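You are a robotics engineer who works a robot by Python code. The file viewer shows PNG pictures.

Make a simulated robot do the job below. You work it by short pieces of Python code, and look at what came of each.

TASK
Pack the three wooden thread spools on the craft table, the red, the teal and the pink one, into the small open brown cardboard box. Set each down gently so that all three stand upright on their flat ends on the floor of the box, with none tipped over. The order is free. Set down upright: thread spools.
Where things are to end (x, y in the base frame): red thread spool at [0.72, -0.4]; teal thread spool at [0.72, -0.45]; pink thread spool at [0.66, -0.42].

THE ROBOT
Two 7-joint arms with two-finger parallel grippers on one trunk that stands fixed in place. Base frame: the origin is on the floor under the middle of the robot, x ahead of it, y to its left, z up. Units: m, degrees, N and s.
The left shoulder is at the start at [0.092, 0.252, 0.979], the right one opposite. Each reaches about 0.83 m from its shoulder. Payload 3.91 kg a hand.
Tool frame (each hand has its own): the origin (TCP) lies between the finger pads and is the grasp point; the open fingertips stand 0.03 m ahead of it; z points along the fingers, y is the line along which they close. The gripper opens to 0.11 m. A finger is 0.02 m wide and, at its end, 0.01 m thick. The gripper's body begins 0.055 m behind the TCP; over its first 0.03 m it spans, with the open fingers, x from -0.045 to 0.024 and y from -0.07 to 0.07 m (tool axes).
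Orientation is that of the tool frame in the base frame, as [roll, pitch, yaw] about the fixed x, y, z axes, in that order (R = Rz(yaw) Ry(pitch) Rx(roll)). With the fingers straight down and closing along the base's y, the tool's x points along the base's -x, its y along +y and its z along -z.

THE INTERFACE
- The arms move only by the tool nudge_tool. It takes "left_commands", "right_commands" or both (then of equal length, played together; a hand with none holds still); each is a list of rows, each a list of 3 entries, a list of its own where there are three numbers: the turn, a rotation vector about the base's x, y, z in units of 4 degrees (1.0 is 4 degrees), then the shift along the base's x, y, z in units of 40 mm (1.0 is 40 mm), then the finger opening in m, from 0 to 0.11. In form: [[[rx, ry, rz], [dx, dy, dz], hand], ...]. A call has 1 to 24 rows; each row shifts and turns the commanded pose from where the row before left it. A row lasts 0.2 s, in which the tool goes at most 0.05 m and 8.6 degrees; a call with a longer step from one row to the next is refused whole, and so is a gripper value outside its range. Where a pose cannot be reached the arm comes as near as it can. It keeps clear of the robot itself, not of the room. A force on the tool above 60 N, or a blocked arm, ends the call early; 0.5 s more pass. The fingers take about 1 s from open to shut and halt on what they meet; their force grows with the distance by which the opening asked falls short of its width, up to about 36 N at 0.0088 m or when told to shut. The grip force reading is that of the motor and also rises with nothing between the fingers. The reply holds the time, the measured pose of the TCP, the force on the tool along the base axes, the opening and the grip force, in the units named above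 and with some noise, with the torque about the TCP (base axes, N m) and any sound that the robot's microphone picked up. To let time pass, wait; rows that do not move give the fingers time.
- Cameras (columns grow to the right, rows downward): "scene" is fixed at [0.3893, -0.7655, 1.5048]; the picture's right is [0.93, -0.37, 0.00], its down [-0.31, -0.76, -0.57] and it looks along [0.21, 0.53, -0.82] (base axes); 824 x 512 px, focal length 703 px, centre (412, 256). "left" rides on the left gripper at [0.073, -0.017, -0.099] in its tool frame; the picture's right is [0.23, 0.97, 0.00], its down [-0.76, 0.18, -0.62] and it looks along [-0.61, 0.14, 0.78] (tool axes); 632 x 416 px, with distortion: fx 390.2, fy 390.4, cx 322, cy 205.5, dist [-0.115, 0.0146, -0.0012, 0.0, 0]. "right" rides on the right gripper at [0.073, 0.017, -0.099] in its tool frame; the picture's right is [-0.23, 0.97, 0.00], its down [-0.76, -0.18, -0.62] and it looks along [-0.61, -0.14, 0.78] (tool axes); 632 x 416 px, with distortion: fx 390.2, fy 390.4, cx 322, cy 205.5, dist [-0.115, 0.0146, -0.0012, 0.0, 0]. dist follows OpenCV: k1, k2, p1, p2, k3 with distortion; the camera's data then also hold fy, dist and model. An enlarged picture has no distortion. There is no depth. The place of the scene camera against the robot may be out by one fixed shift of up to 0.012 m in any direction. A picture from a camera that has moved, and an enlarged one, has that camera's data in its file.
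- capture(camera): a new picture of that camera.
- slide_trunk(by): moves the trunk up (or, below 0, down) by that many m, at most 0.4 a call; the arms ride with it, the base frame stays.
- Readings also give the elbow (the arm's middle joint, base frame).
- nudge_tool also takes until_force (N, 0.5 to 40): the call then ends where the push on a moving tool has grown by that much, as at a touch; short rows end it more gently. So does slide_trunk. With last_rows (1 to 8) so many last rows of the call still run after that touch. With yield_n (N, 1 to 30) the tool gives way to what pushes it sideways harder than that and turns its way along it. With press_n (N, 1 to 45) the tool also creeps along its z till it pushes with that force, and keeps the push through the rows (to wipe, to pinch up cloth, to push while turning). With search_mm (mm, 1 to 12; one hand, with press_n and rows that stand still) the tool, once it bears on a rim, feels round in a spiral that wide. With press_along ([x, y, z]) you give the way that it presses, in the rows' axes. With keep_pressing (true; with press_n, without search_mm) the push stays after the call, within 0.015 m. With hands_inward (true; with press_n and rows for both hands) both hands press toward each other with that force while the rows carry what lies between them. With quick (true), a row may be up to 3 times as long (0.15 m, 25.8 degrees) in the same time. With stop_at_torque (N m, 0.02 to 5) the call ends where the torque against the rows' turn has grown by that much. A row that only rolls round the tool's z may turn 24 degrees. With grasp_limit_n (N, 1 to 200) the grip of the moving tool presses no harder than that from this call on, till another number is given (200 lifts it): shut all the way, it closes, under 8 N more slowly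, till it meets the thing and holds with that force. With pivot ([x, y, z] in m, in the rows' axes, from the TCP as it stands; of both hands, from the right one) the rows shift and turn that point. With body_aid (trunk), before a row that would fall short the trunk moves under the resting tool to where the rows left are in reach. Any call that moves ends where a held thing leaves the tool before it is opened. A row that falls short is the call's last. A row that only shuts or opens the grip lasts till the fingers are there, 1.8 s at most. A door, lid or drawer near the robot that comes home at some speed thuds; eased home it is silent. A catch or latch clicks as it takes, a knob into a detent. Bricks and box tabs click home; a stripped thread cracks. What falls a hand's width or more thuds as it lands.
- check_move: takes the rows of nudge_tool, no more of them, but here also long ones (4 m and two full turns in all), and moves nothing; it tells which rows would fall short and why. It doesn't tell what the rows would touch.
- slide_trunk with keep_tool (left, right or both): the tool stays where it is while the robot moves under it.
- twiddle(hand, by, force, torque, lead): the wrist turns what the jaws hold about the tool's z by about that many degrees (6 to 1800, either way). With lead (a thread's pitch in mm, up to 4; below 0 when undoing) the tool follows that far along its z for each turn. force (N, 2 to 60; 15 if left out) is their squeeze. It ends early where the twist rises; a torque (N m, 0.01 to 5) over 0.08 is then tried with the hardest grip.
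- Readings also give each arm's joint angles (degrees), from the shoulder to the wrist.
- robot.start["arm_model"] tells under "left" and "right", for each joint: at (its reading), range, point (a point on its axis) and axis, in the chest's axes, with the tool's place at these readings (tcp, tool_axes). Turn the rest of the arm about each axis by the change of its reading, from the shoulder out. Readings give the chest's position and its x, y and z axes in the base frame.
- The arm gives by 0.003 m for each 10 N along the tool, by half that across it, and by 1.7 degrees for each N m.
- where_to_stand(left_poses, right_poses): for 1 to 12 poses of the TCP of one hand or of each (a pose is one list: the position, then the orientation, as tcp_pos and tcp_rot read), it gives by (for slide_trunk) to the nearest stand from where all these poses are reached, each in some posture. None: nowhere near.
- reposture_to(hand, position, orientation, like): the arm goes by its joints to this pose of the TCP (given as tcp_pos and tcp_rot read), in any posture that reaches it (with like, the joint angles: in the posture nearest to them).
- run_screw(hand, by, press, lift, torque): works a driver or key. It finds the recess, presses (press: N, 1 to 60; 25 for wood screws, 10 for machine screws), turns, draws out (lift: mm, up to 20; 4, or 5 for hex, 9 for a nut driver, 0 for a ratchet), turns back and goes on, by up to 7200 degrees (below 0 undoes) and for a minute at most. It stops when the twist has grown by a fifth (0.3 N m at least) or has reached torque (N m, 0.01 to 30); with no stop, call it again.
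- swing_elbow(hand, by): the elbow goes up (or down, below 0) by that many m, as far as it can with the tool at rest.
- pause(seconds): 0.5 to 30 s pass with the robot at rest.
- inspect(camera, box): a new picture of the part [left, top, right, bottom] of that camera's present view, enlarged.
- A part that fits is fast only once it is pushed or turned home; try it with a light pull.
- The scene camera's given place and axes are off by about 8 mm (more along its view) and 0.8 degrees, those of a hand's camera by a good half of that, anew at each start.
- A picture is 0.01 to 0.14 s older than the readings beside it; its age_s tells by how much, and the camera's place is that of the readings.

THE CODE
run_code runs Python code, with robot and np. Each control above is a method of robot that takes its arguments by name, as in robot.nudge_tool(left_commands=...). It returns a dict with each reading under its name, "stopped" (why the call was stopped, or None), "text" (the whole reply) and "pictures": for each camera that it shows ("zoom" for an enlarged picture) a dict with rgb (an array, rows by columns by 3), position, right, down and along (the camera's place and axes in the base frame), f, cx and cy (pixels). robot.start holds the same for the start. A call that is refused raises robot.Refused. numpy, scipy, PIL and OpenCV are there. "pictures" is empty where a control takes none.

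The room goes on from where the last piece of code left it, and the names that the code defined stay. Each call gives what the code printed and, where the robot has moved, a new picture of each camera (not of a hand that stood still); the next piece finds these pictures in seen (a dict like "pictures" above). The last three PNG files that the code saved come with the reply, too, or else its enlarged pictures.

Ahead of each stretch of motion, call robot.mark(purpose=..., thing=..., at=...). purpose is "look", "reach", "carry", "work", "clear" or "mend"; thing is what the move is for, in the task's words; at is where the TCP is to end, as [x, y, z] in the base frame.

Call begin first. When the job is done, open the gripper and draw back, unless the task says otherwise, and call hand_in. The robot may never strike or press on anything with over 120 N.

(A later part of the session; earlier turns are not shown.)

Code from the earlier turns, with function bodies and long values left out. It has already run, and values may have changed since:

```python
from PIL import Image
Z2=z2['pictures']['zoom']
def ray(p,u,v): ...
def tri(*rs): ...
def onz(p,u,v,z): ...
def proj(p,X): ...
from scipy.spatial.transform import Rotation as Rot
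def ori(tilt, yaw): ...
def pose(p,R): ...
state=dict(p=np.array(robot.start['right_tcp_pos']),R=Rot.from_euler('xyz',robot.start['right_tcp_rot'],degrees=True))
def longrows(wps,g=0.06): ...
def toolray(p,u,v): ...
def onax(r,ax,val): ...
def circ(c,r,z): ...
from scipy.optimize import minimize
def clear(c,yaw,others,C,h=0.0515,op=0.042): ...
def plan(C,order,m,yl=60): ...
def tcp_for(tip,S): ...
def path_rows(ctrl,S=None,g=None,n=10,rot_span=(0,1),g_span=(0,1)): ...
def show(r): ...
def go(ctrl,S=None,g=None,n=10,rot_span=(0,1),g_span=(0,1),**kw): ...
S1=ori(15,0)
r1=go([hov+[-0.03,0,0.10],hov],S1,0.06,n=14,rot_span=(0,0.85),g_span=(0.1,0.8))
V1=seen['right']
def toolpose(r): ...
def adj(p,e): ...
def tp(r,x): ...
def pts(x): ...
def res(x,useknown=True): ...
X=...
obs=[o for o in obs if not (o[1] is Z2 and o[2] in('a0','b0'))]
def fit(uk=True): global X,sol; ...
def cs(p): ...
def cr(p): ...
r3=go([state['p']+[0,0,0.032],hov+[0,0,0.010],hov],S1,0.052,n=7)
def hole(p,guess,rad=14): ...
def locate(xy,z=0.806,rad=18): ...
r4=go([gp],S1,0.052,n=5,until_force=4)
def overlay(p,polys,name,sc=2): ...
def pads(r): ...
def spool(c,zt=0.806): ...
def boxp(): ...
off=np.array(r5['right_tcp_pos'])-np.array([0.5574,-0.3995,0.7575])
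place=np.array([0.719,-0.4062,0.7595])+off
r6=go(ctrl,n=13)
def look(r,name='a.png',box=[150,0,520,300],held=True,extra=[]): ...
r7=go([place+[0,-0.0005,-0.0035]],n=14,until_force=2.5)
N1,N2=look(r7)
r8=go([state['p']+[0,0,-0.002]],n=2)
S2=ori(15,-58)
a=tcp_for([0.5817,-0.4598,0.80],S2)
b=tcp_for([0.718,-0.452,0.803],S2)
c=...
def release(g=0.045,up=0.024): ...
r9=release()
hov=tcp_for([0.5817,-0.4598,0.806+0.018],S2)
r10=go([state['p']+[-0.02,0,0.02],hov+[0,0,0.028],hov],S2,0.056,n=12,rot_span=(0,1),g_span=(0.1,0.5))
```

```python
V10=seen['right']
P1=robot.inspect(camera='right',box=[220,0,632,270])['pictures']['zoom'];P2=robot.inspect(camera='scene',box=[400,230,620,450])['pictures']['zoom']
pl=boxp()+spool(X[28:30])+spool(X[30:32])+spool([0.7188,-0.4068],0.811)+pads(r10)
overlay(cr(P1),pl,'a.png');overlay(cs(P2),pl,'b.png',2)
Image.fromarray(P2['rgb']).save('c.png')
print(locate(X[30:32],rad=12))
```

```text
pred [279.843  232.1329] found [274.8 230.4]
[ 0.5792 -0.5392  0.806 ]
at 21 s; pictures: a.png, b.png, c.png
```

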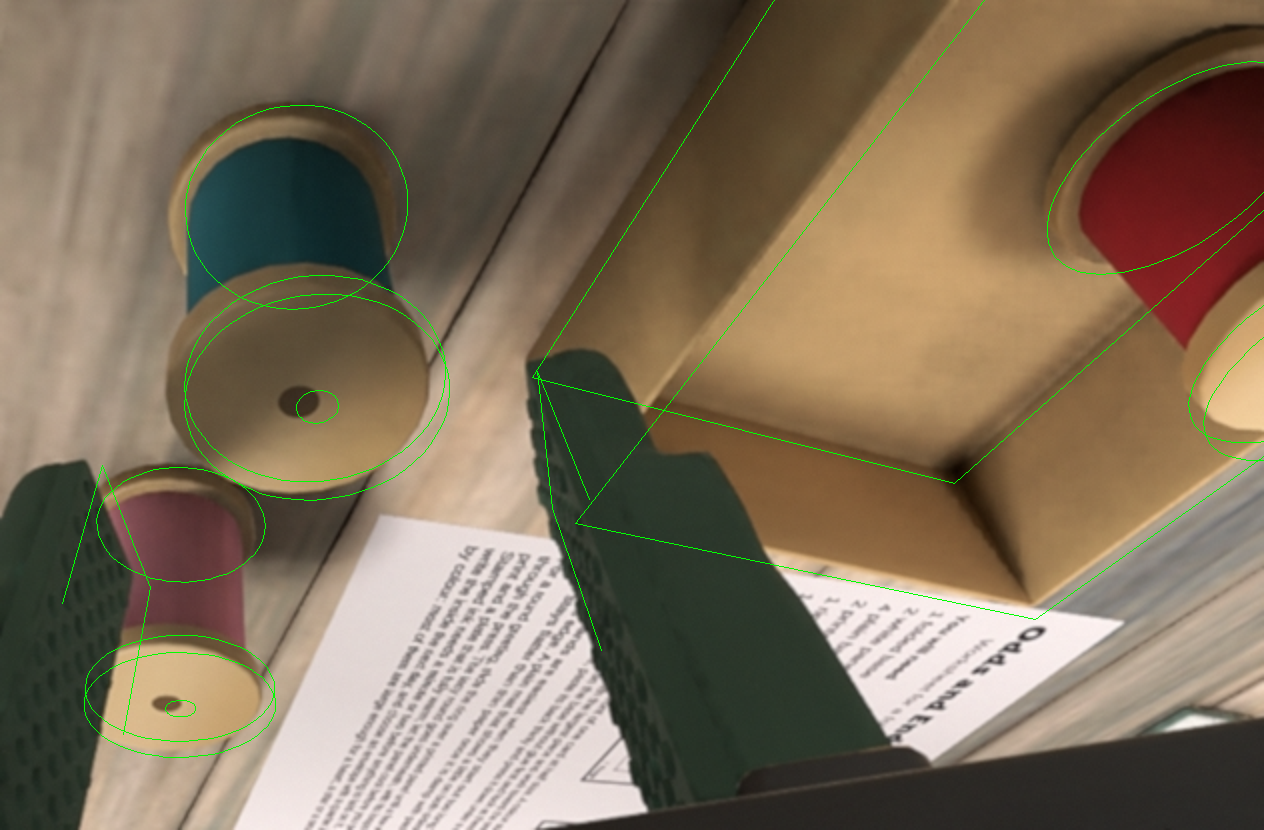

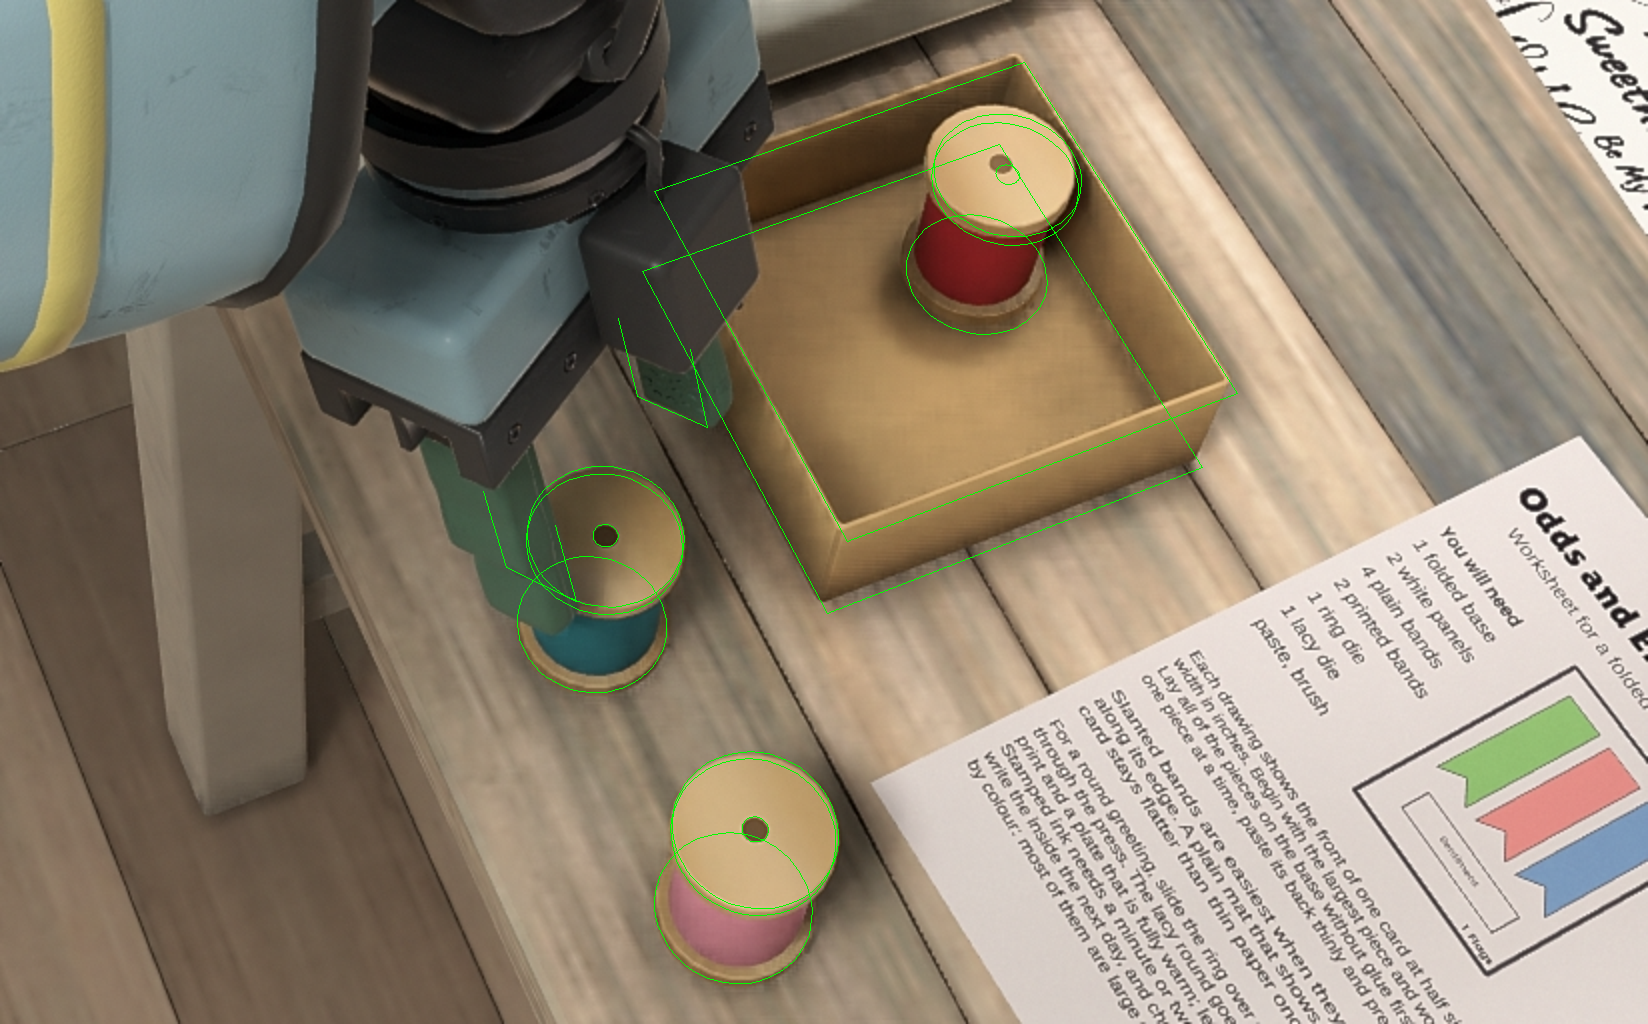

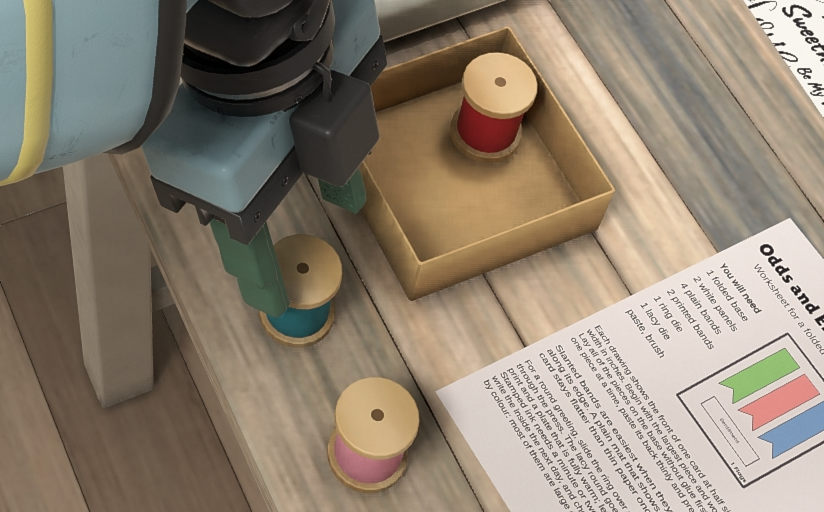

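```python
def camat(r):
    # raw right camera at a reading, from the nominal mount
    p,M=toolpose(r);p1,M1_=toolpose(r1);T=M@M1_.T;q={k:v for k,v in V1.items() if k!='rgb'}
    q['position']=p+T@(V1['position']-p1)
    for k in('right','down','along'):q[k]=T@V1[k]
    return q
print(camat(r10)['position'],V10['position'])
view=lambda p: 0 if p is Z2 else 1
O=[(c,p,n,u,v,(view(p) if c=='r' else None)) for c,p,n,u,v in obs]
O+=[('r',camat(r3),'pink',66.7,213.9,2),('r',camat(r3),'teal',207,183,2),('r',camat(r3),'btn',567,130.5,2),('r',camat(r3),'red2',324.5,116.4,2),
    ('r',camat(r4),'pink',54.9,252.1,3),('r',camat(r4),'red2',330,159.2,3),('r',camat(r4),'btn',590,169,3),
    ('r',V10,'teal',318.9,114.8,4),('r',V10,'pink',274.8,230.4,4),('r',P1,'paper',379/2,515/2,4),('r',P1,'paper2',1124/2,621/2,4),('s',P2,'paper2',790.5,217.5,None),
    ('r',P1,'c2',1031/2,603/2,4),('s',P2,'c2',614,190,None),
    ('r',N1,'c',236/2,598/2,5),('r',camat(r7),'paper2',203,234,5),('r',camat(r6),'paper2',219,191,6),('r',camat(r6),'c',196,141.5,6),('r',camat(r6),'d',402,96,6)]
print('teal from zoom',onz(cr(P1),299/2,402/2,0.806), 'raw px',proj(V10,onz(P1,299/2,402/2,0.806)))
```

```text
[ 0.5404 -0.3615  0.9281] [ 0.5387 -0.3618  0.927 ]
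teal from zoom [ 0.5788 -0.4597  0.806 ] raw px [[322.6252 121.2479]]
at 21 s; pictures: none, as the robot has not moved
```

```python
tl=onz(cr(camat(r10)),322.4,121.2,0.806);print(tl)
tl=0.5*(tl+np.array([0.5788,-0.4597,0.806]))-0.001*S2.as_matrix()[:,1]
gp=tcp_for([tl[0],tl[1]-0.0007,0.806-0.0075],S2)
robot.mark(purpose='reach',thing='teal thread spool',at=[float(x) for x in gp])
r11=go([gp],S2,0.052,n=5,until_force=4)
print('tip',tp(r11,[0,0,0.03]))
```

```text
[ 0.5807 -0.4603  0.806 ]
stopped: None | t 22.5 | pos [0.5759, -0.4538, 0.8269] rot [179.9, 15.1, 121.8] | F [-0.5, 0.4, -0.8] M [-0.01, 0.0, -0.01] | gap 0.0532 grip 0.1 | q [-8.2, 131.2, 27.2, 92.8, 102.7, -64.1, 86.9] elbow [0.2714, -0.4925, 1.122] chest [0.0761, 0.0005, 0.9911]
commanded [ 0.5748 -0.4547  0.8275]
tip [ 0.5801 -0.4604  0.7979]
at 22 s; pictures: scene, right
```

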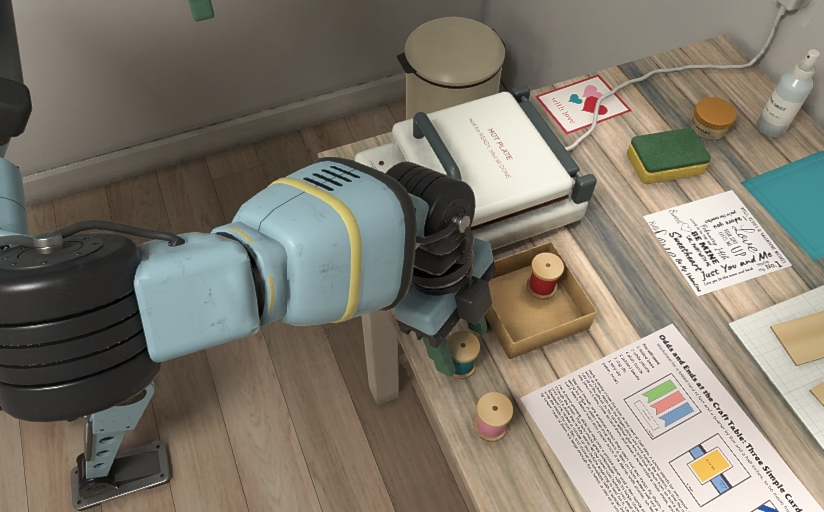

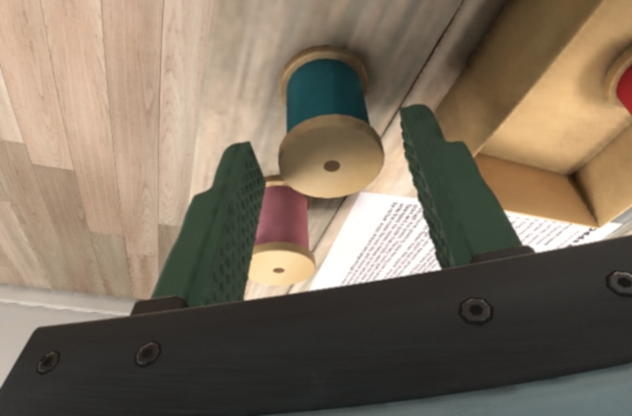

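```python
robot.mark(purpose='reach',thing='teal thread spool',at=[float(x) for x in state['p']])
r12=robot.nudge_tool(right_commands=[[[0,0,0],[0,0,0],0.0]],grasp_limit_n=14);state['g']=0.0;show(r12)
for n,(u,v) in dict(b=(419.5,264.5),c=(614,190),d=(509,27)).items(): print(n,onz(cs(P2),u,v,X[19]),pts(X)[n])
for z in (0.808,0.811): print('red',onz(cs(P2),500,82,z))
print('tip',tp(r12,[0,0,0.03]))
```

```text
stopped: None | t 23.9 | pos [0.5758, -0.4538, 0.8268] rot [179.9, 15.1, 121.8] | F [-0.2, -0.6, -0.1] M [-0.02, 0.0, 0.0] | gap 0.037 grip 11.2 | q [-8.2, 131.2, 27.2, 92.8, 102.7, -64.1, 86.9] elbow [0.2714, -0.4925, 1.122] chest [0.0761, 0.0005, 0.9911]
b [ 0.6377 -0.4755  0.7968] [ 0.6381 -0.4793  0.7968]
c [ 0.7473 -0.4746  0.7968] [ 0.7475 -0.4787  0.7968]
d [ 0.7467 -0.3663  0.7968] [ 0.747  -0.3693  0.7968]
red [ 0.72   -0.4016  0.808 ]
red [ 0.7185 -0.4032  0.811 ]
tip [ 0.58   -0.4604  0.7978]
at 24 s; pictures: scene, right
```

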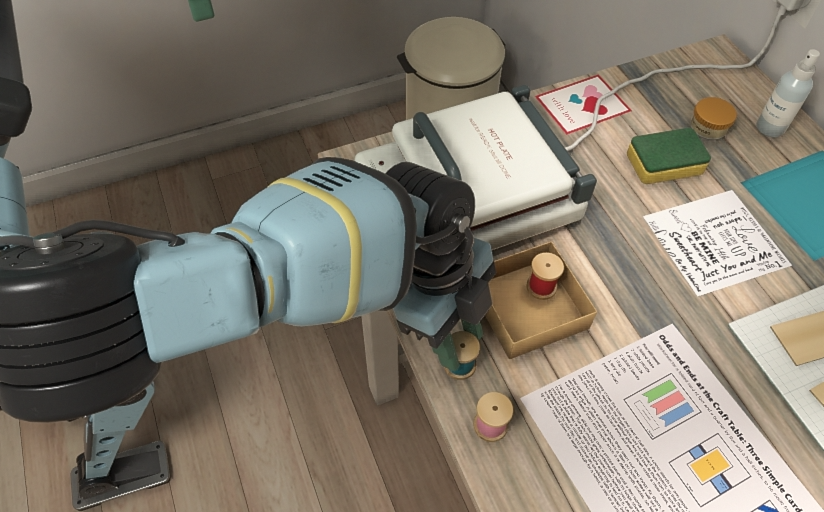

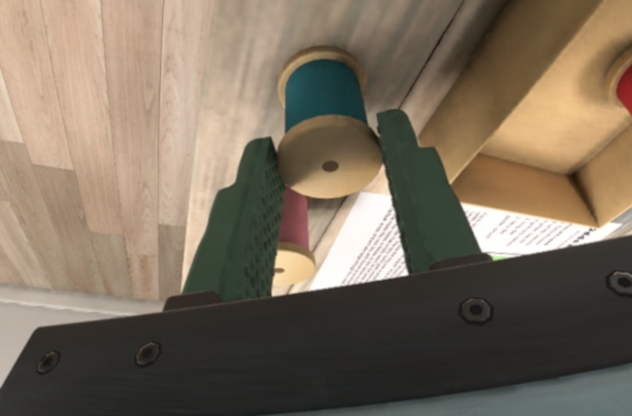

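```python
X[22]+=0.0036
off=np.array(r12['right_tcp_pos'])-np.array([0.5802,-0.4604,0.7575])
S3=ori(15,-70);off=Rot.from_euler('z',-12,degrees=True).apply(off)
place=np.array([0.711,-0.4468,0.7625])+off
over=place+[0,0,0.052]
ctrl=[state['p']+[0,0,0.075],over+[0,0,0.02],over]
c=robot.check_move(right_commands=longrows([(ctrl[0],S2),(over+[0,0,0.01],S3),(over,S3),(place-[0,0,0.005],S3)],g=0.0))['text'];print(c)
assert 'every row' in c
robot.mark(purpose='carry',thing='teal thread spool',at=[float(x) for x in place])
r13=go(ctrl,S3,n=13,rot_span=(0.25,0.9))
red=spool([0.719,-0.403],0.8105)
N1,N2=look(r13,box=[150,0,560,300],extra=red+[circ([0.711,-0.4468],0.0188,0.7625)])
```

```text
right hand would fall short: row 2, 3 (row 2: joint 2 at its end (1 is at the shoulder); short by 0.006 m and 0.0 degrees; another posture of the arm reaches the last pose; with body_aid the robot looks for a place from which the rows are in reach)
Traceback (most recent call last):
  File "code28", line 9, in <module>
    assert 'every row' in c
           ^^^^^^^^^^^^^^^^
AssertionError
at 24 s; pictures: scene
```

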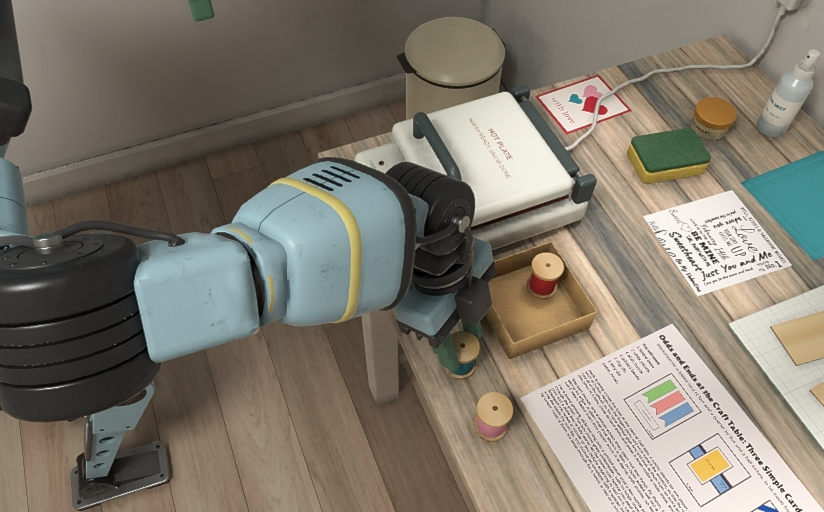

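```python
off0=np.array(r12['right_tcp_pos'])-np.array([0.5802,-0.4604,0.7575])
for yaw,x in ((-58,0.715),(-62,0.713),(-64,0.712),(-66,0.711),(-68,0.710),(-70,0.708)):
    S=ori(15,yaw);o=Rot.from_euler('z',yaw+58,degrees=True).apply(off0);pl_=np.array([x,-0.4468,0.7625])+o;ov=pl_+[0,0,0.048]
    rows,Q,_,_=path_rows([state['p']+[0,0,0.075],ov+[0,0,0.016],ov],S,n=13,rot_span=(0.25,0.9))
    rows+=[[[0,0,0],[0,0,-0.013/0.04],0.0]]*4
    print(yaw,x,robot.check_move(right_commands=rows)['text'])
print(Q-o)
```

```text
-58 0.715 every row is in reach
-62 0.713 every row is in reach
-64 0.712 every row is in reach
-66 0.711 every row is in reach
-68 0.71 every row is in reach
-70 0.708 every row is in reach
[[ 0.5777 -0.462   0.7582]
 [ 0.5778 -0.462   0.7609]
 [ 0.5781 -0.462   0.7687]
 [ 0.5796 -0.4618  0.7813]
 [ 0.5841 -0.4613  0.7973]
 [ 0.5943 -0.4601  0.8139]
 [ 0.612  -0.458   0.8258]
 [ 0.6337 -0.4555  0.8299]
 [ 0.6551 -0.453   0.8291]
 [ 0.6745 -0.4507  0.8269]
 [ 0.6907 -0.4488  0.8236]
 [ 0.7023 -0.4475  0.8188]
 [ 0.7075 -0.4469  0.8131]
 [ 0.708  -0.4468  0.8105]]
at 24 s; pictures: scene
```

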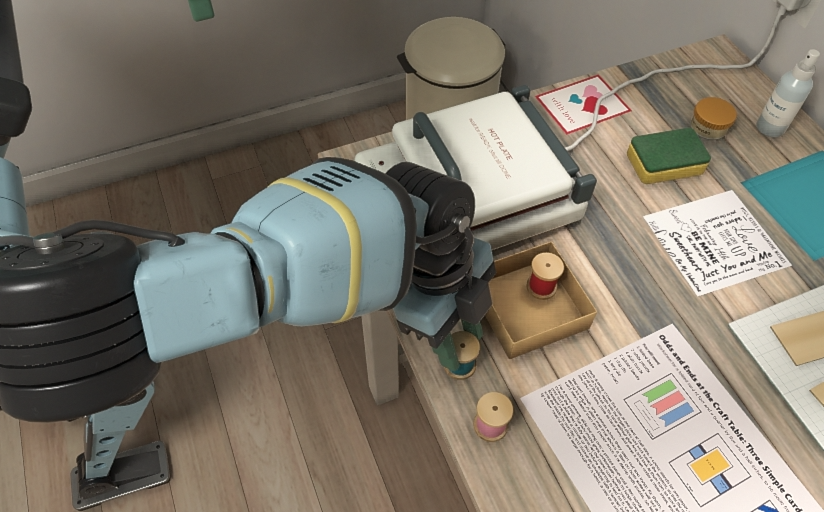

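```python
S3=ori(15,-66);off=Rot.from_euler('z',-8,degrees=True).apply(off0)
place=np.array([0.7115,-0.4472,0.7625])+off
over=place+[0,0,0.048]
robot.mark(purpose='carry',thing='teal thread spool',at=[float(x) for x in place])
r13=go([state['p']+[0,0,0.075],over+[0,0,0.016],over],S3,n=13,rot_span=(0.25,0.9))
red=spool([0.719,-0.403],0.8105)
N1,N2=look(r13,box=[150,0,560,300],extra=red+[circ([0.7115,-0.4468],0.0188,0.7625)])
```

```text
time_s: 26.6
left_tcp_pos: [0.423, -0.0851, 1.0939]
left_tcp_rot: [180.0, 0.0, 180.0]
left_wrist_force: [0.3, 0.1, 1.0]
left_moment: [-0.03, -0.03, 0.04]
left_finger_gap: 0.1097
left_finger_force: 0.1
left_joint angles: [154.9, -6.7, -68.4, 68.7, -68.2, 115.1, -94.3]
left_elbow: [0.3763, 0.1865, 1.1424]
right_tcp_pos: [0.6942, -0.4395, 0.8898]
right_tcp_rot: [-179.8, 15.0, 114.5]
right_wrist_force: [0.3, 0.1, -0.3]
right_moment: [0.02, -0.02, -0.02]
right_finger_gap: 0.037
right_finger_force: 11.9
right_joint angles: [-30.4, 146.3, 55.1, 49.0, 103.8, -83.1, 75.5]
right_elbow: [0.3676, -0.4151, 1.0753]
right joints allow a turn about the tool's z of: [90.0, -240.0]
trunk travel left (down, up): [-0.238, 0.276]
chest position: [0.0759, 0.0006, 0.9914]
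chest axes: [[0.8004, 0.0, -0.5994], [0.0, 1.0, -0.0001], [0.5994, 0.0001, 0.8004]]
stops so far: 1
stopped in row 12 (left hand): the arm was blocked (arm near the robot's body); the commanded pose is now the measured one
stopped: stopped in row 12 (left hand): the arm was blocked (arm near the robot's body); the commanded pose is now the measured one | t 26.6 | pos [0.6942, -0.4395, 0.8898] rot [-179.8, 15.0, 114.5] | F [0.3, 0.1, -0.3] M [0.02, -0.02, -0.02] | gap 0.037 grip 11.9 | q [-30.4, 146.3, 55.1, 49.0, 103.8, -83.1, 75.5] elbow [0.3676, -0.4151, 1.0753] chest [0.0759, 0.0006, 0.9914]
commanded [ 0.7081 -0.4401  0.8798]
spool bottom [ 0.6976 -0.4466  0.8205]
at 27 s; pictures: scene, right, a.png, b.png
```

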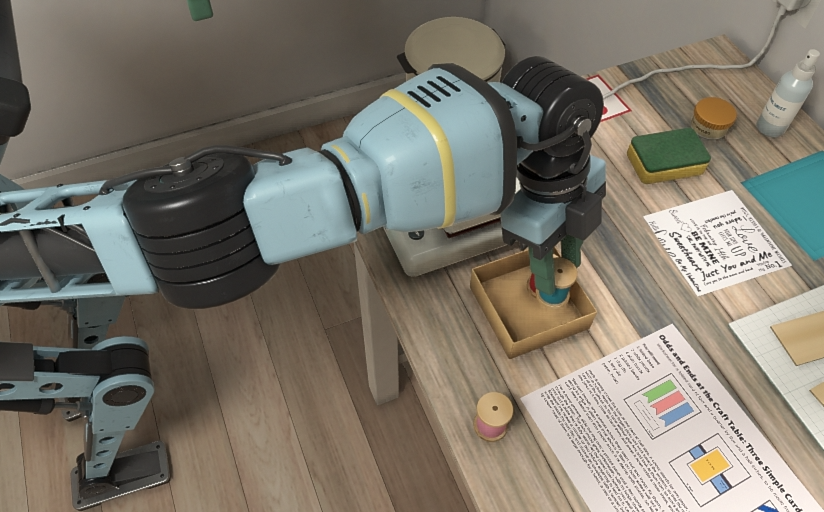

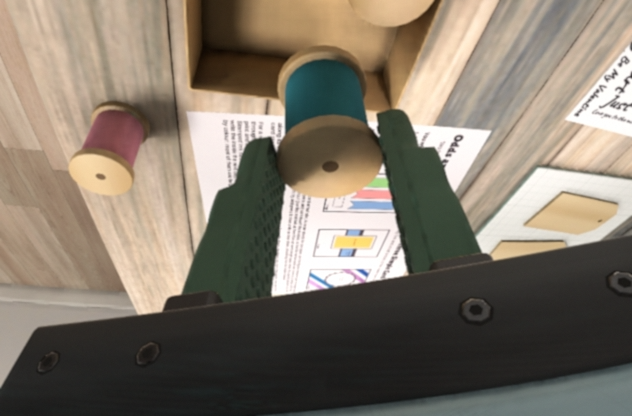

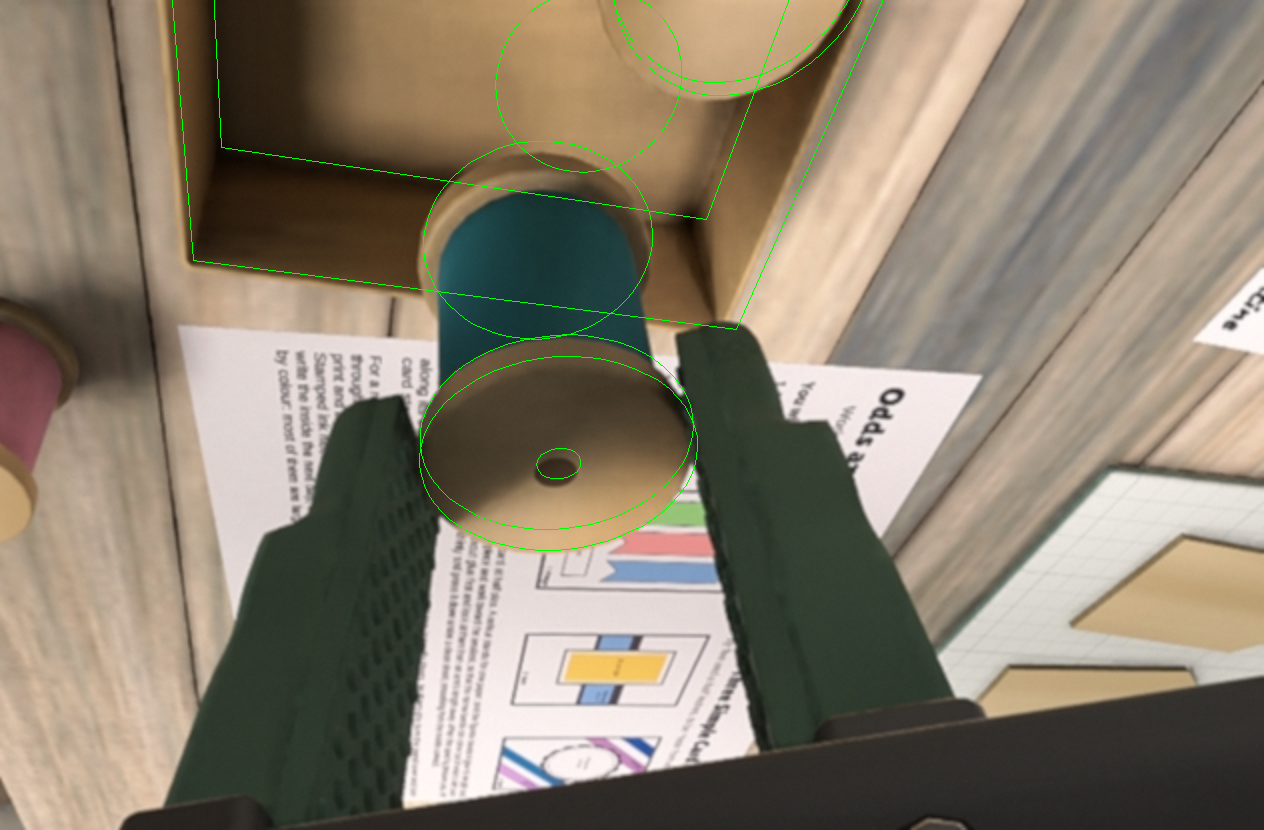

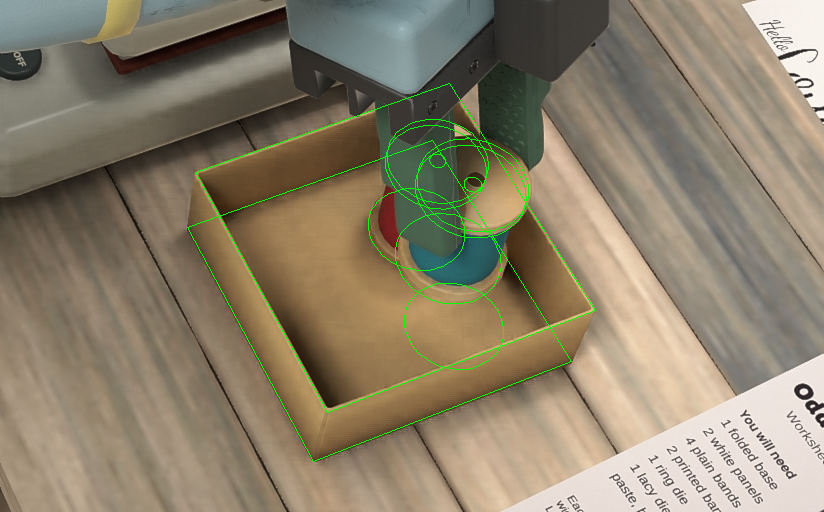

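```python
AM=robot.start['arm_model']['right']
def fk(q,r):
    Rr=np.eye(3);t=np.zeros(3);el=None
    for i in range(7):
        a=np.array(AM['axis'][i]);p=np.array(AM['point'][i])
        if i==3: el=Rr@p+t
        Q=Rot.from_rotvec(a/np.linalg.norm(a)*np.radians(q[i]-AM['at'][i])).as_matrix()
        t=t+Rr@(p-Q@p);Rr=Rr@Q
    Cx=np.array(r['chest axes']).T;c=np.array(r['chest position'])
    return c+Cx@(Rr@np.array(AM['tcp'])+t),Cx@Rr@np.array(AM['tool_axes']).T,c+Cx@el
q13=np.array(r13['right_joint angles']);f=fk(q13,r13);print(f[0],r13['right_tcp_pos'],f[2]);bias=np.array(r13['right_tcp_pos'])-f[0]
def minq2(p,S):
    def con(q):
        a,M,_=fk(q*50,r13);return np.r_[(a+bias-p)*10,Rot.from_matrix(M@S.as_matrix().T).as_rotvec()]
    s=minimize(lambda q:q[1],q13/50,constraints=[dict(type='eq',fun=con)],method='SLSQP');return np.round(s.x*50,1),fk(s.x*50,r13)[2]
for yaw,x,z in ((-66,0.6976,0.8205),(-66,0.706,0.819),(-66,0.7115,0.8105),(-66,0.708,0.775),(-66,0.708,0.7625),(-66,0.7115,0.7625),(-62,0.712,0.775),(-60,0.713,0.775)):
    S=ori(15,yaw);o=Rot.from_euler('z',yaw+58,degrees=True).apply(off0)
    print(yaw,x,z,*minq2(np.array([x,-0.4478,z])+o,S))
```

```text
[ 0.6943 -0.4399  0.8902] [0.6942, -0.4395, 0.8898] [ 0.3664 -0.4155  1.0761]
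-66 0.6976 0.8205 [-44.  142.7  90.   48.9  77.1 -95.6  75.9] [ 0.3713 -0.4289  1.0247]
-66 0.706 0.819 [-44.3 145.1  90.   44.4  76.9 -94.8  73.9] [ 0.3785 -0.4171  1.0244]
-66 0.7115 0.8105 [-45.1 146.4  90.   41.8  76.7 -93.7  72.8] [ 0.3829 -0.4103  1.0205]
-66 0.708 0.775 [-48.5 144.1  90.   46.3  76.3 -91.   75.7] [ 0.3782 -0.422   1.003 ]
-66 0.708 0.7625 [-49.7 143.9  90.   46.8  76.  -89.9  76.2] [ 0.3778 -0.4233  0.9969]
-66 0.7115 0.7625 [-49.7 144.9  90.   44.8  76.  -89.7  75.3] [ 0.3809 -0.4181  0.997 ]
-62 0.712 0.775 [-48.5 144.2  90.   45.8  76.5 -89.9  71.5] [ 0.3784 -0.4216  1.003 ]
-60 0.713 0.775 [-48.5 144.   90.   46.1  76.7 -89.4  69.6] [ 0.3777 -0.4228  1.0029]
at 27 s; pictures: none, as the robot has not moved
```

```python
place=np.array([0.7105,-0.4476,0.7625])+off
robot.mark(purpose='carry',thing='teal thread spool',at=[float(x) for x in place])
r14=robot.swing_elbow(hand='right',by=-0.04);show(r14);print(r14['text'][-300:])
state['p']=np.array(r14['right_tcp_pos']);state['R']=Rot.from_euler('xyz',r14['right_tcp_rot'],degrees=True)
ctrl=[place+[0,0,0.034],place+[0,0,0.012],place+[0,0,-0.004]]
rows,Q,_,_=path_rows(ctrl,S3,n=16,rot_span=(0,0.4));print(Q-off);print(robot.check_move(right_commands=rows)['text'])
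```

```text
stopped: None | t 28.0 | pos [0.6939, -0.4396, 0.8898] rot [-179.8, 15.0, 114.5] | F [-0.7, -0.1, -0.1] M [0.0, 0.0, 0.04] | gap 0.037 grip 11.5 | q [-39.4, 143.1, 79.0, 49.2, 85.3, -91.8, 76.2] elbow [0.3695, -0.426, 1.0439] chest [0.076, 0.0006, 0.9908]
: 11.5
right_joint angles: [-39.4, 143.1, 79.0, 49.2, 85.3, -91.8, 76.2]
right_elbow: [0.3695, -0.426, 1.0439]
trunk travel left (down, up): [-0.238, 0.276]
chest position: [0.076, 0.0006, 0.9908]
chest axes: [[0.8001, -0.0001, -0.5998], [0.0, 1.0, -0.0001], [0.5998, 0.0001, 0.8001]]
stops so far: 1
[[ 0.6973 -0.4467  0.8205]
 [ 0.6976 -0.4468  0.82  ]
 [ 0.6985 -0.4468  0.8183]
 [ 0.6999 -0.4469  0.8157]
 [ 0.7017 -0.447   0.8121]
 [ 0.7039 -0.4472  0.8077]
 [ 0.7061 -0.4473  0.8026]
 [ 0.7082 -0.4475  0.7969]
 [ 0.7099 -0.4476  0.7908]
 [ 0.7105 -0.4476  0.7845]
 [ 0.7105 -0.4476  0.7785]
 [ 0.7105 -0.4476  0.7729]
 [ 0.7105 -0.4476  0.768 ]
 [ 0.7105 -0.4476  0.764 ]
 [ 0.7105 -0.4476  0.761 ]
 [ 0.7105 -0.4476  0.7591]
 [ 0.7105 -0.4476  0.7585]]
every row is in reach
at 28 s; pictures: scene
```

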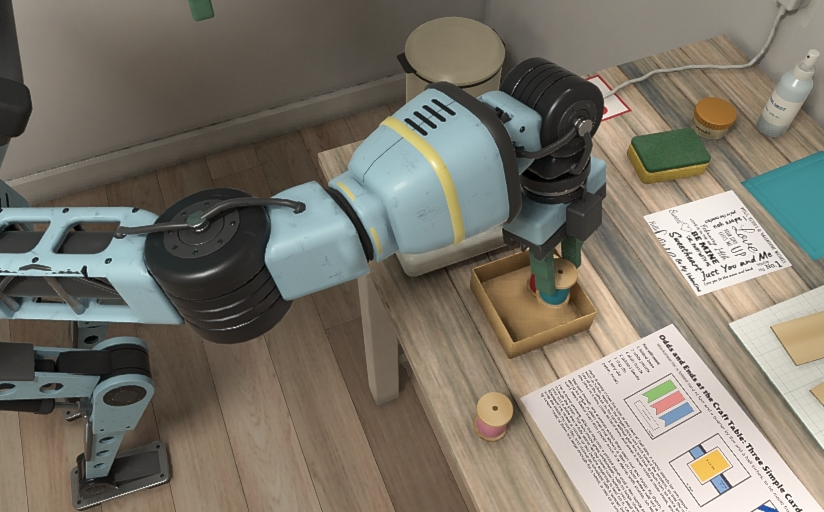

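```python
place=np.array([0.7105,-0.4466,0.7625])+off
robot.mark(purpose='carry',thing='teal thread spool',at=[float(x) for x in place])
r15=go([place+[0,0,0.034],place+[0,0,0.012],place+[0,0,-0.004]],S3,n=16,rot_span=(0,0.4),until_force=2.5)
N1,N2=look(r15,box=[150,0,560,300],extra=red)
```

```text
time_s: 31.8
left_tcp_pos: [0.4232, -0.0851, 1.0938]
left_tcp_rot: [180.0, 0.0, 180.0]
left_wrist_force: [0.3, -0.5, -1.1]
left_moment: [0.02, 0.0, 0.02]
left_finger_gap: 0.1097
left_finger_force: 0.0
left_joint angles: [155.0, -6.7, -68.4, 68.6, -68.2, 115.2, -94.3]
left_elbow: [0.3763, 0.1865, 1.1424]
right_tcp_pos: [0.7074, -0.4397, 0.8314]
right_tcp_rot: [-179.8, 14.9, 114.1]
right_wrist_force: [-0.8, 0.5, -0.2]
right_moment: [0.02, -0.02, 0.01]
right_finger_gap: 0.037
right_finger_force: 11.1
right_joint angles: [-45.0, 145.2, 77.6, 45.3, 85.6, -85.8, 76.3]
right_elbow: [0.3778, -0.4176, 1.0126]
right joints allow a turn about the tool's z of: [90.0, -240.0]
trunk travel left (down, up): [-0.238, 0.277]
chest position: [0.0761, 0.0005, 0.9908]
chest axes: [[0.8001, 0.0, -0.5999], [0.0, 1.0, 0.0], [0.5999, 0.0, 0.8001]]
stops so far: 1
stopped in row 16 (right hand): the force on the tool changed by as much as was asked; the commanded pose now lies on the row's line, as far along as the tool got
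stopped: stopped in row 16 (right hand): the force on the tool changed by as much as was asked; the commanded pose now lies on the row's line, as far along as the tool got | t 31.8 | pos [0.7074, -0.4397, 0.8314] rot [-179.8, 14.9, 114.1] | F [-0.8, 0.5, -0.2] M [0.02, -0.02, 0.01] | gap 0.037 grip 11.1 | q [-45.0, 145.2, 77.6, 45.3, 85.6, -85.8, 76.3] elbow [0.3778, -0.4176, 1.0126] chest [0.0761, 0.0005, 0.9908]
commanded [ 0.7071 -0.4395  0.8278]
spool bottom [ 0.7108 -0.4468  0.7621]
at 32 s; pictures: scene, right, a.png, b.png
```

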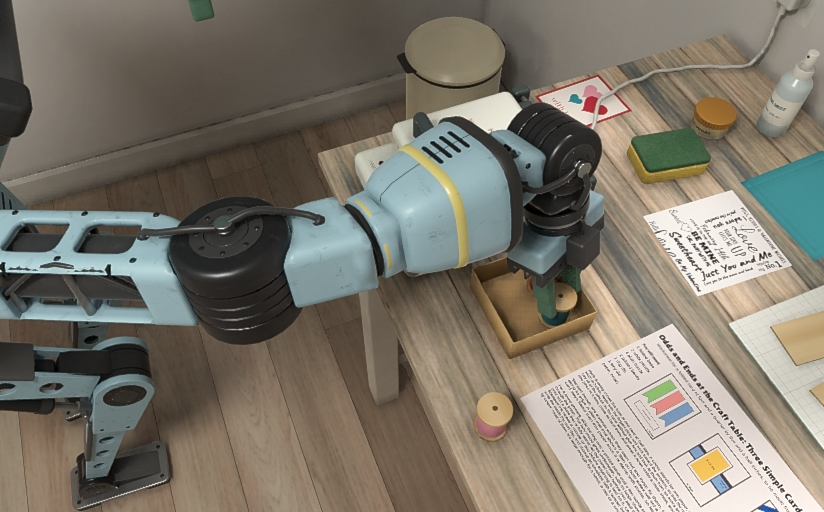

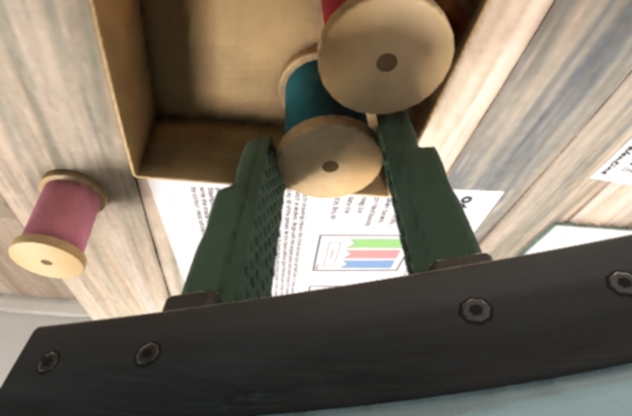

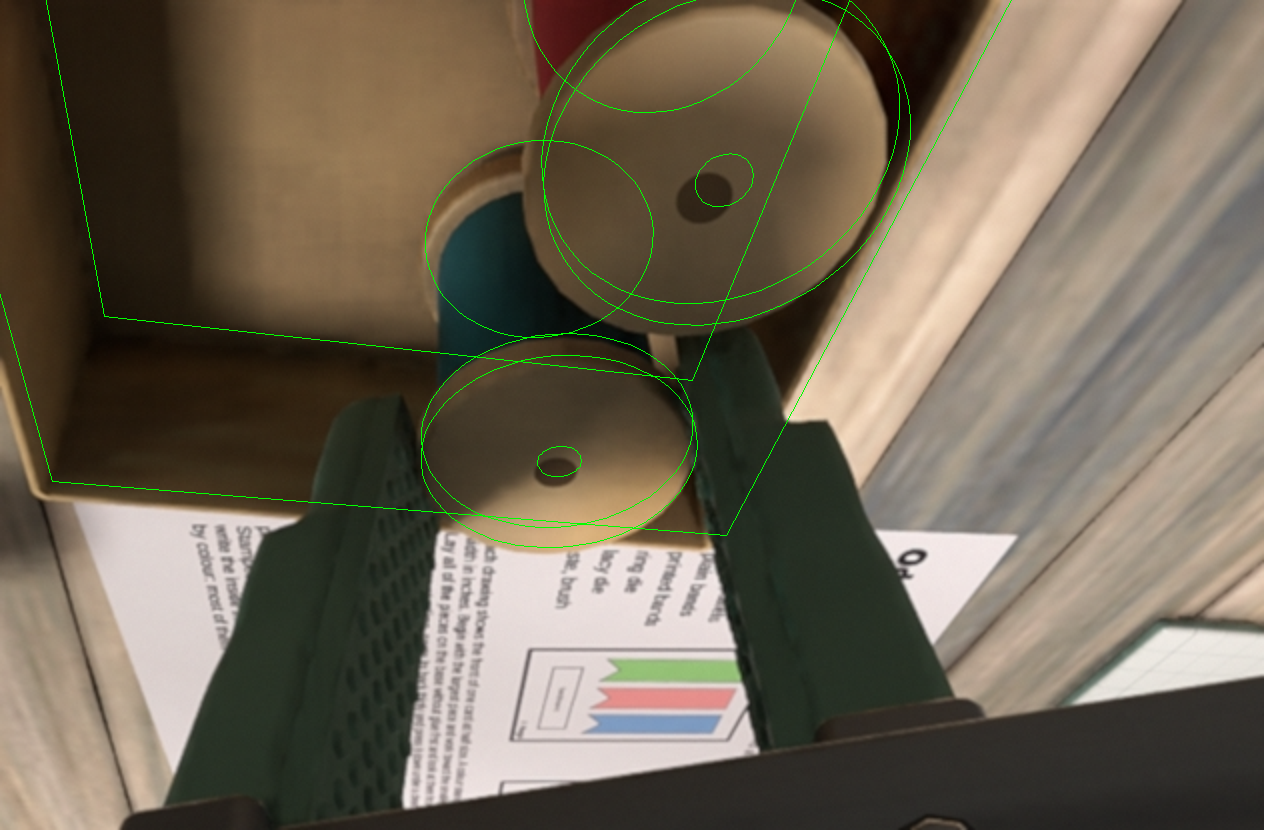

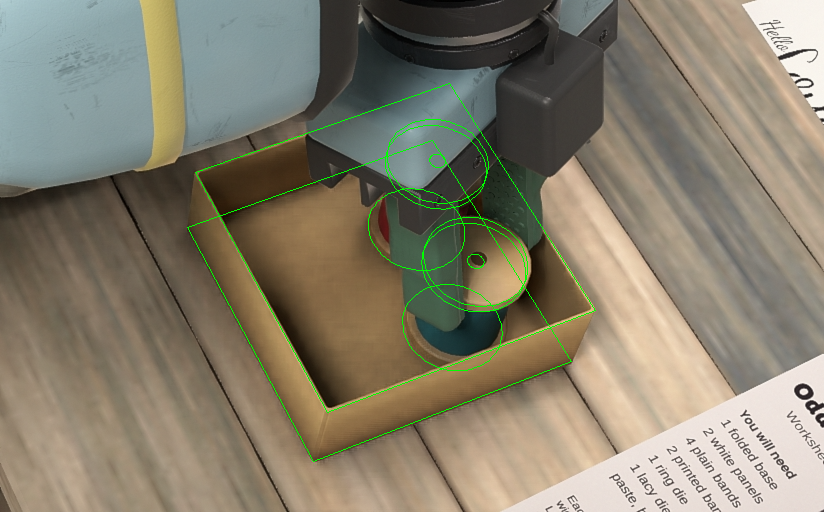

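```python
state['thing']='teal thread spool'
r16=release(g=0.043,up=0.022)
assert not r16['stopped'] and r16['right_finger_gap']>0.040
hov=tcp_for([0.5815,-0.5405,0.806+0.018],S1)
robot.mark(purpose='reach',thing='pink thread spool',at=[float(x) for x in hov])
r17=go([state['p']+[-0.025,-0.003,0.022],hov+[0,0,0.028],hov],S1,0.056,n=13,rot_span=(0.05,1),g_span=(0.1,0.5))
print(locate(X[30:32],rad=13))
```

```text
stopped: None | t 33.3 | pos [0.7063, -0.4402, 0.8537] rot [-179.9, 15.1, 114.2] | F [0.3, 0.1, -0.6] M [-0.04, 0.01, 0.0] | gap 0.0428 grip 0.0 | q [-43.0, 145.7, 77.6, 44.4, 86.0, -87.8, 75.2] elbow [0.3799, -0.4145, 1.0238] chest [0.0761, 0.0005, 0.9908]
time_s: 35.5
left_tcp_pos: [0.4231, -0.0854, 1.0939]
left_tcp_rot: [180.0, 0.0, 180.0]
left_wrist_force: [-0.6, 0.0, -0.1]
left_moment: [0.02, 0.02, -0.01]
left_finger_gap: 0.1097
left_finger_force: 0.1
left_joint angles: [155.0, -6.7, -68.4, 68.6, -68.2, 115.2, -94.3]
left_elbow: [0.3763, 0.1865, 1.1424]
right_tcp_pos: [0.6097, -0.5075, 0.8773]
right_tcp_rot: [-179.9, 15.3, 156.6]
right_wrist_force: [0.1, -1.0, 0.3]
right_moment: [0.05, -0.02, 0.01]
right_finger_gap: 0.0567
right_finger_force: 0.3
right_joint angles: [-34.5, 116.9, 76.9, 78.4, 88.0, -83.2, 38.2]
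right_elbow: [0.2633, -0.5364, 1.0263]
right joints allow a turn about the tool's z of: [130.0, -210.0]
trunk travel left (down, up): [-0.238, 0.277]
chest position: [0.076, 0.0002, 0.9908]
chest axes: [[0.8002, 0.0001, -0.5998], [0.0001, 1.0, 0.0003], [0.5998, -0.0003, 0.8002]]
stops so far: 2
stopped in row 10 (left hand): the arm was blocked (arm near the robot's body); the commanded pose is now the measured one
stopped: stopped in row 10 (left hand): the arm was blocked (arm near the robot's body); the commanded pose is now the measured one | t 35.5 | pos [0.6097, -0.5075, 0.8773] rot [-179.9, 15.3, 156.6] | F [0.1, -1.0, 0.3] M [0.05, -0.02, 0.01] | gap 0.0567 grip 0.3 | q [-34.5, 116.9, 76.9, 78.4, 88.0, -83.2, 38.2] elbow [0.2633, -0.5364, 1.0263] chest [0.076, 0.0002, 0.9908]
commanded [ 0.5737 -0.5405  0.853 ]
pred [211.554   64.2431] found [208.9  62. ]
[ 0.5808 -0.5402  0.806 ]
at 36 s; pictures: scene, right
```

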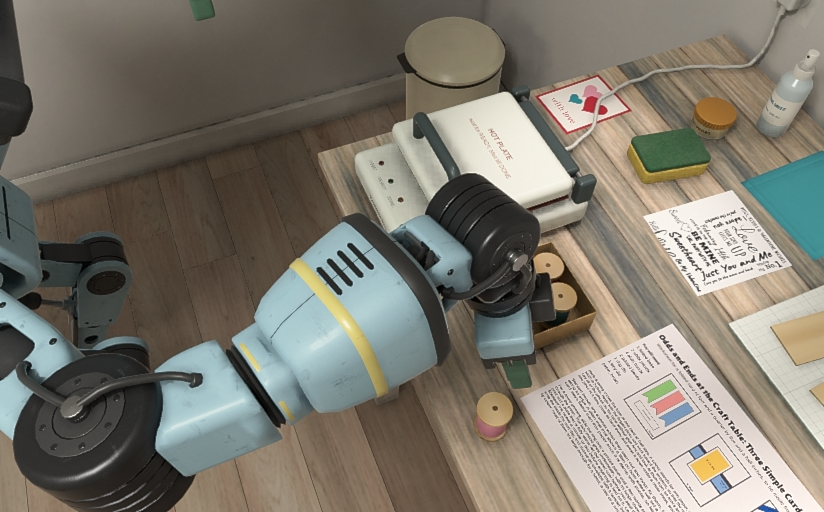

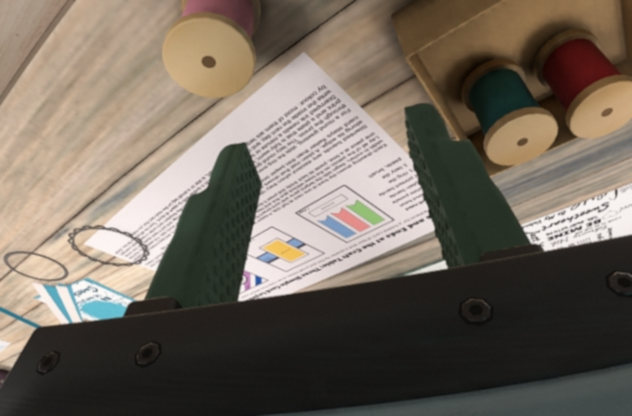

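```python
state['R']=Rot.from_euler('xyz',r17['right_tcp_rot'],degrees=True)
hov=tcp_for([0.5812,-0.5405,0.806+0.016],S1)
rows,Q,_,_=path_rows([hov+[0,0,0.018],hov],S1,0.056,n=7)
s=np.diff(0.5-0.5*np.cos(np.pi*np.linspace(0,1,8)))
lrows=[[[0,0,0],[0,float(0.03*k/0.04),float(-0.015*k/0.04)],0.11] for k in s]
c=robot.check_move(left_commands=lrows,right_commands=rows)['text'];print(c)
assert 'every row' in c
robot.mark(purpose='reach',thing='pink thread spool',at=[float(x) for x in hov])
r18=robot.nudge_tool(left_commands=lrows,right_commands=rows);state.update(p=Q[-1],R=S1,g=0.056);show(r18);print(r18['left_tcp_pos'],r18['left_joint angles'],Q[-1])
print(locate(X[30:32],rad=13))
```

```text
every row is in reach
stopped: None | t 37.4 | pos [0.575, -0.54, 0.8513] rot [-180.0, 15.0, 179.8] | F [0.3, -0.4, -0.6] M [0.0, -0.02, -0.02] | gap 0.0567 grip 0.1 | q [-35.7, 108.0, 76.5, 81.8, 92.3, -79.1, 9.6] elbow [0.2191, -0.5593, 1.0117] chest [0.0761, 0.0005, 0.9909]
[0.4234, -0.0545, 1.0781] [154.6, 0.1, -71.6, 77.7, -64.8, 111.9, -92.8] [ 0.5734 -0.5405  0.851 ]
pred [323.8912 116.6377] found [324.4 116.6]
[ 0.5823 -0.54    0.806 ]
at 37 s; pictures: scene, right, left
```

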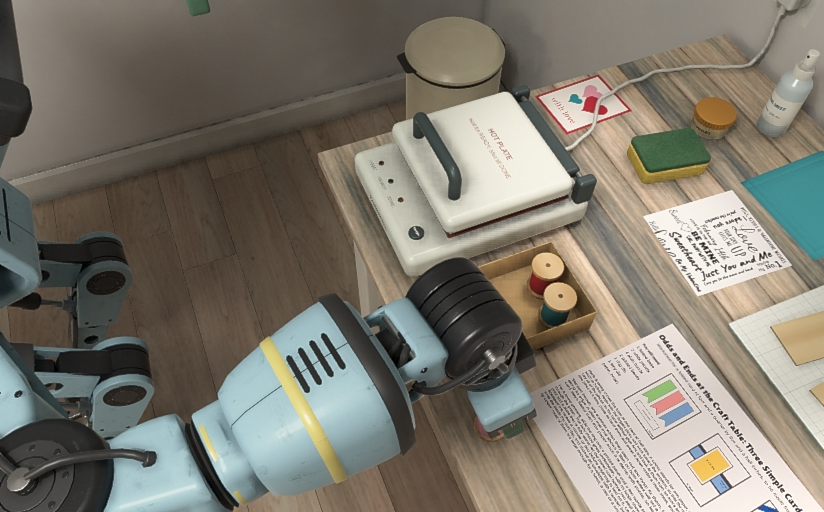

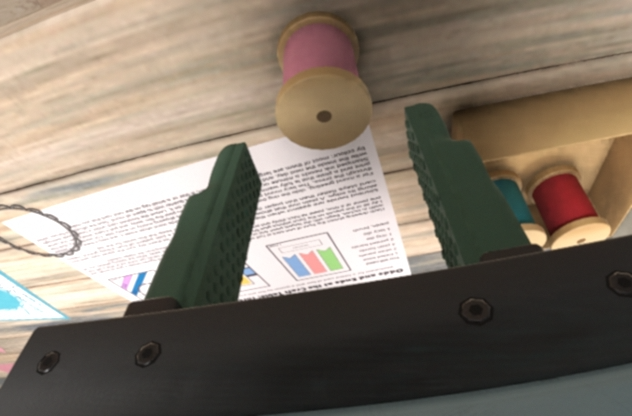

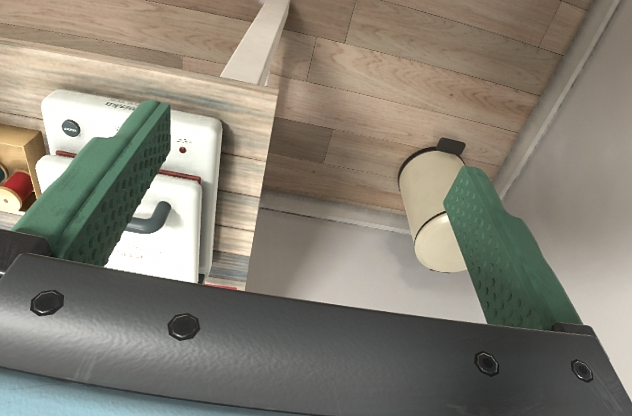

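```python
Sc=seen['scene'];print('red',onz(cs(Sc),547,265,0.8105),'teal',onz(cs(Sc),560.5,296,0.8105))
gp=state['p']+[-0.001,-0.0005,-0.0265]
robot.mark(purpose='reach',thing='pink thread spool',at=[float(x) for x in gp])
r19=go([gp],S1,0.052,n=5,until_force=4)
pk=locate(X[30:32],rad=13);tip=tp(r19,[0,0,0.03]);print(pk,tip)
if not r19['stopped'] and np.linalg.norm((pk-tip)[:2])<0.005:
    r20=robot.nudge_tool(right_commands=[[[0,0,0],[0,0,0],0.0]],grasp_limit_n=14);state['g']=0.0;show(r20)
```

```text
red [ 0.718  -0.4022  0.8105] teal [ 0.7119 -0.4463  0.8105]
stopped: None | t 39.0 | pos [0.5733, -0.5406, 0.8247] rot [-180.0, 15.0, 179.8] | F [0.4, 0.2, -0.6] M [0.01, -0.02, 0.01] | gap 0.0539 grip 0.1 | q [-37.7, 107.5, 74.7, 82.6, 92.0, -75.3, 10.0] elbow [0.2173, -0.5596, 1.0045] chest [0.0762, 0.0005, 0.9909]
commanded [ 0.5724 -0.541   0.8245]
pred [333.6347 171.5777] found [331.  168.8]
[ 0.5806 -0.5407  0.806 ] [ 0.5811 -0.5406  0.7957]
stopped: None | t 40.4 | pos [0.5733, -0.5406, 0.8246] rot [-179.9, 15.0, 179.8] | F [0.0, 0.1, 0.0] M [-0.01, -0.02, 0.0] | gap 0.0368 grip 12.5 | q [-37.7, 107.4, 74.7, 82.6, 92.0, -75.3, 10.0] elbow [0.2173, -0.5596, 1.0045] chest [0.0762, 0.0005, 0.9909]
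at 40 s; pictures: scene, right
```

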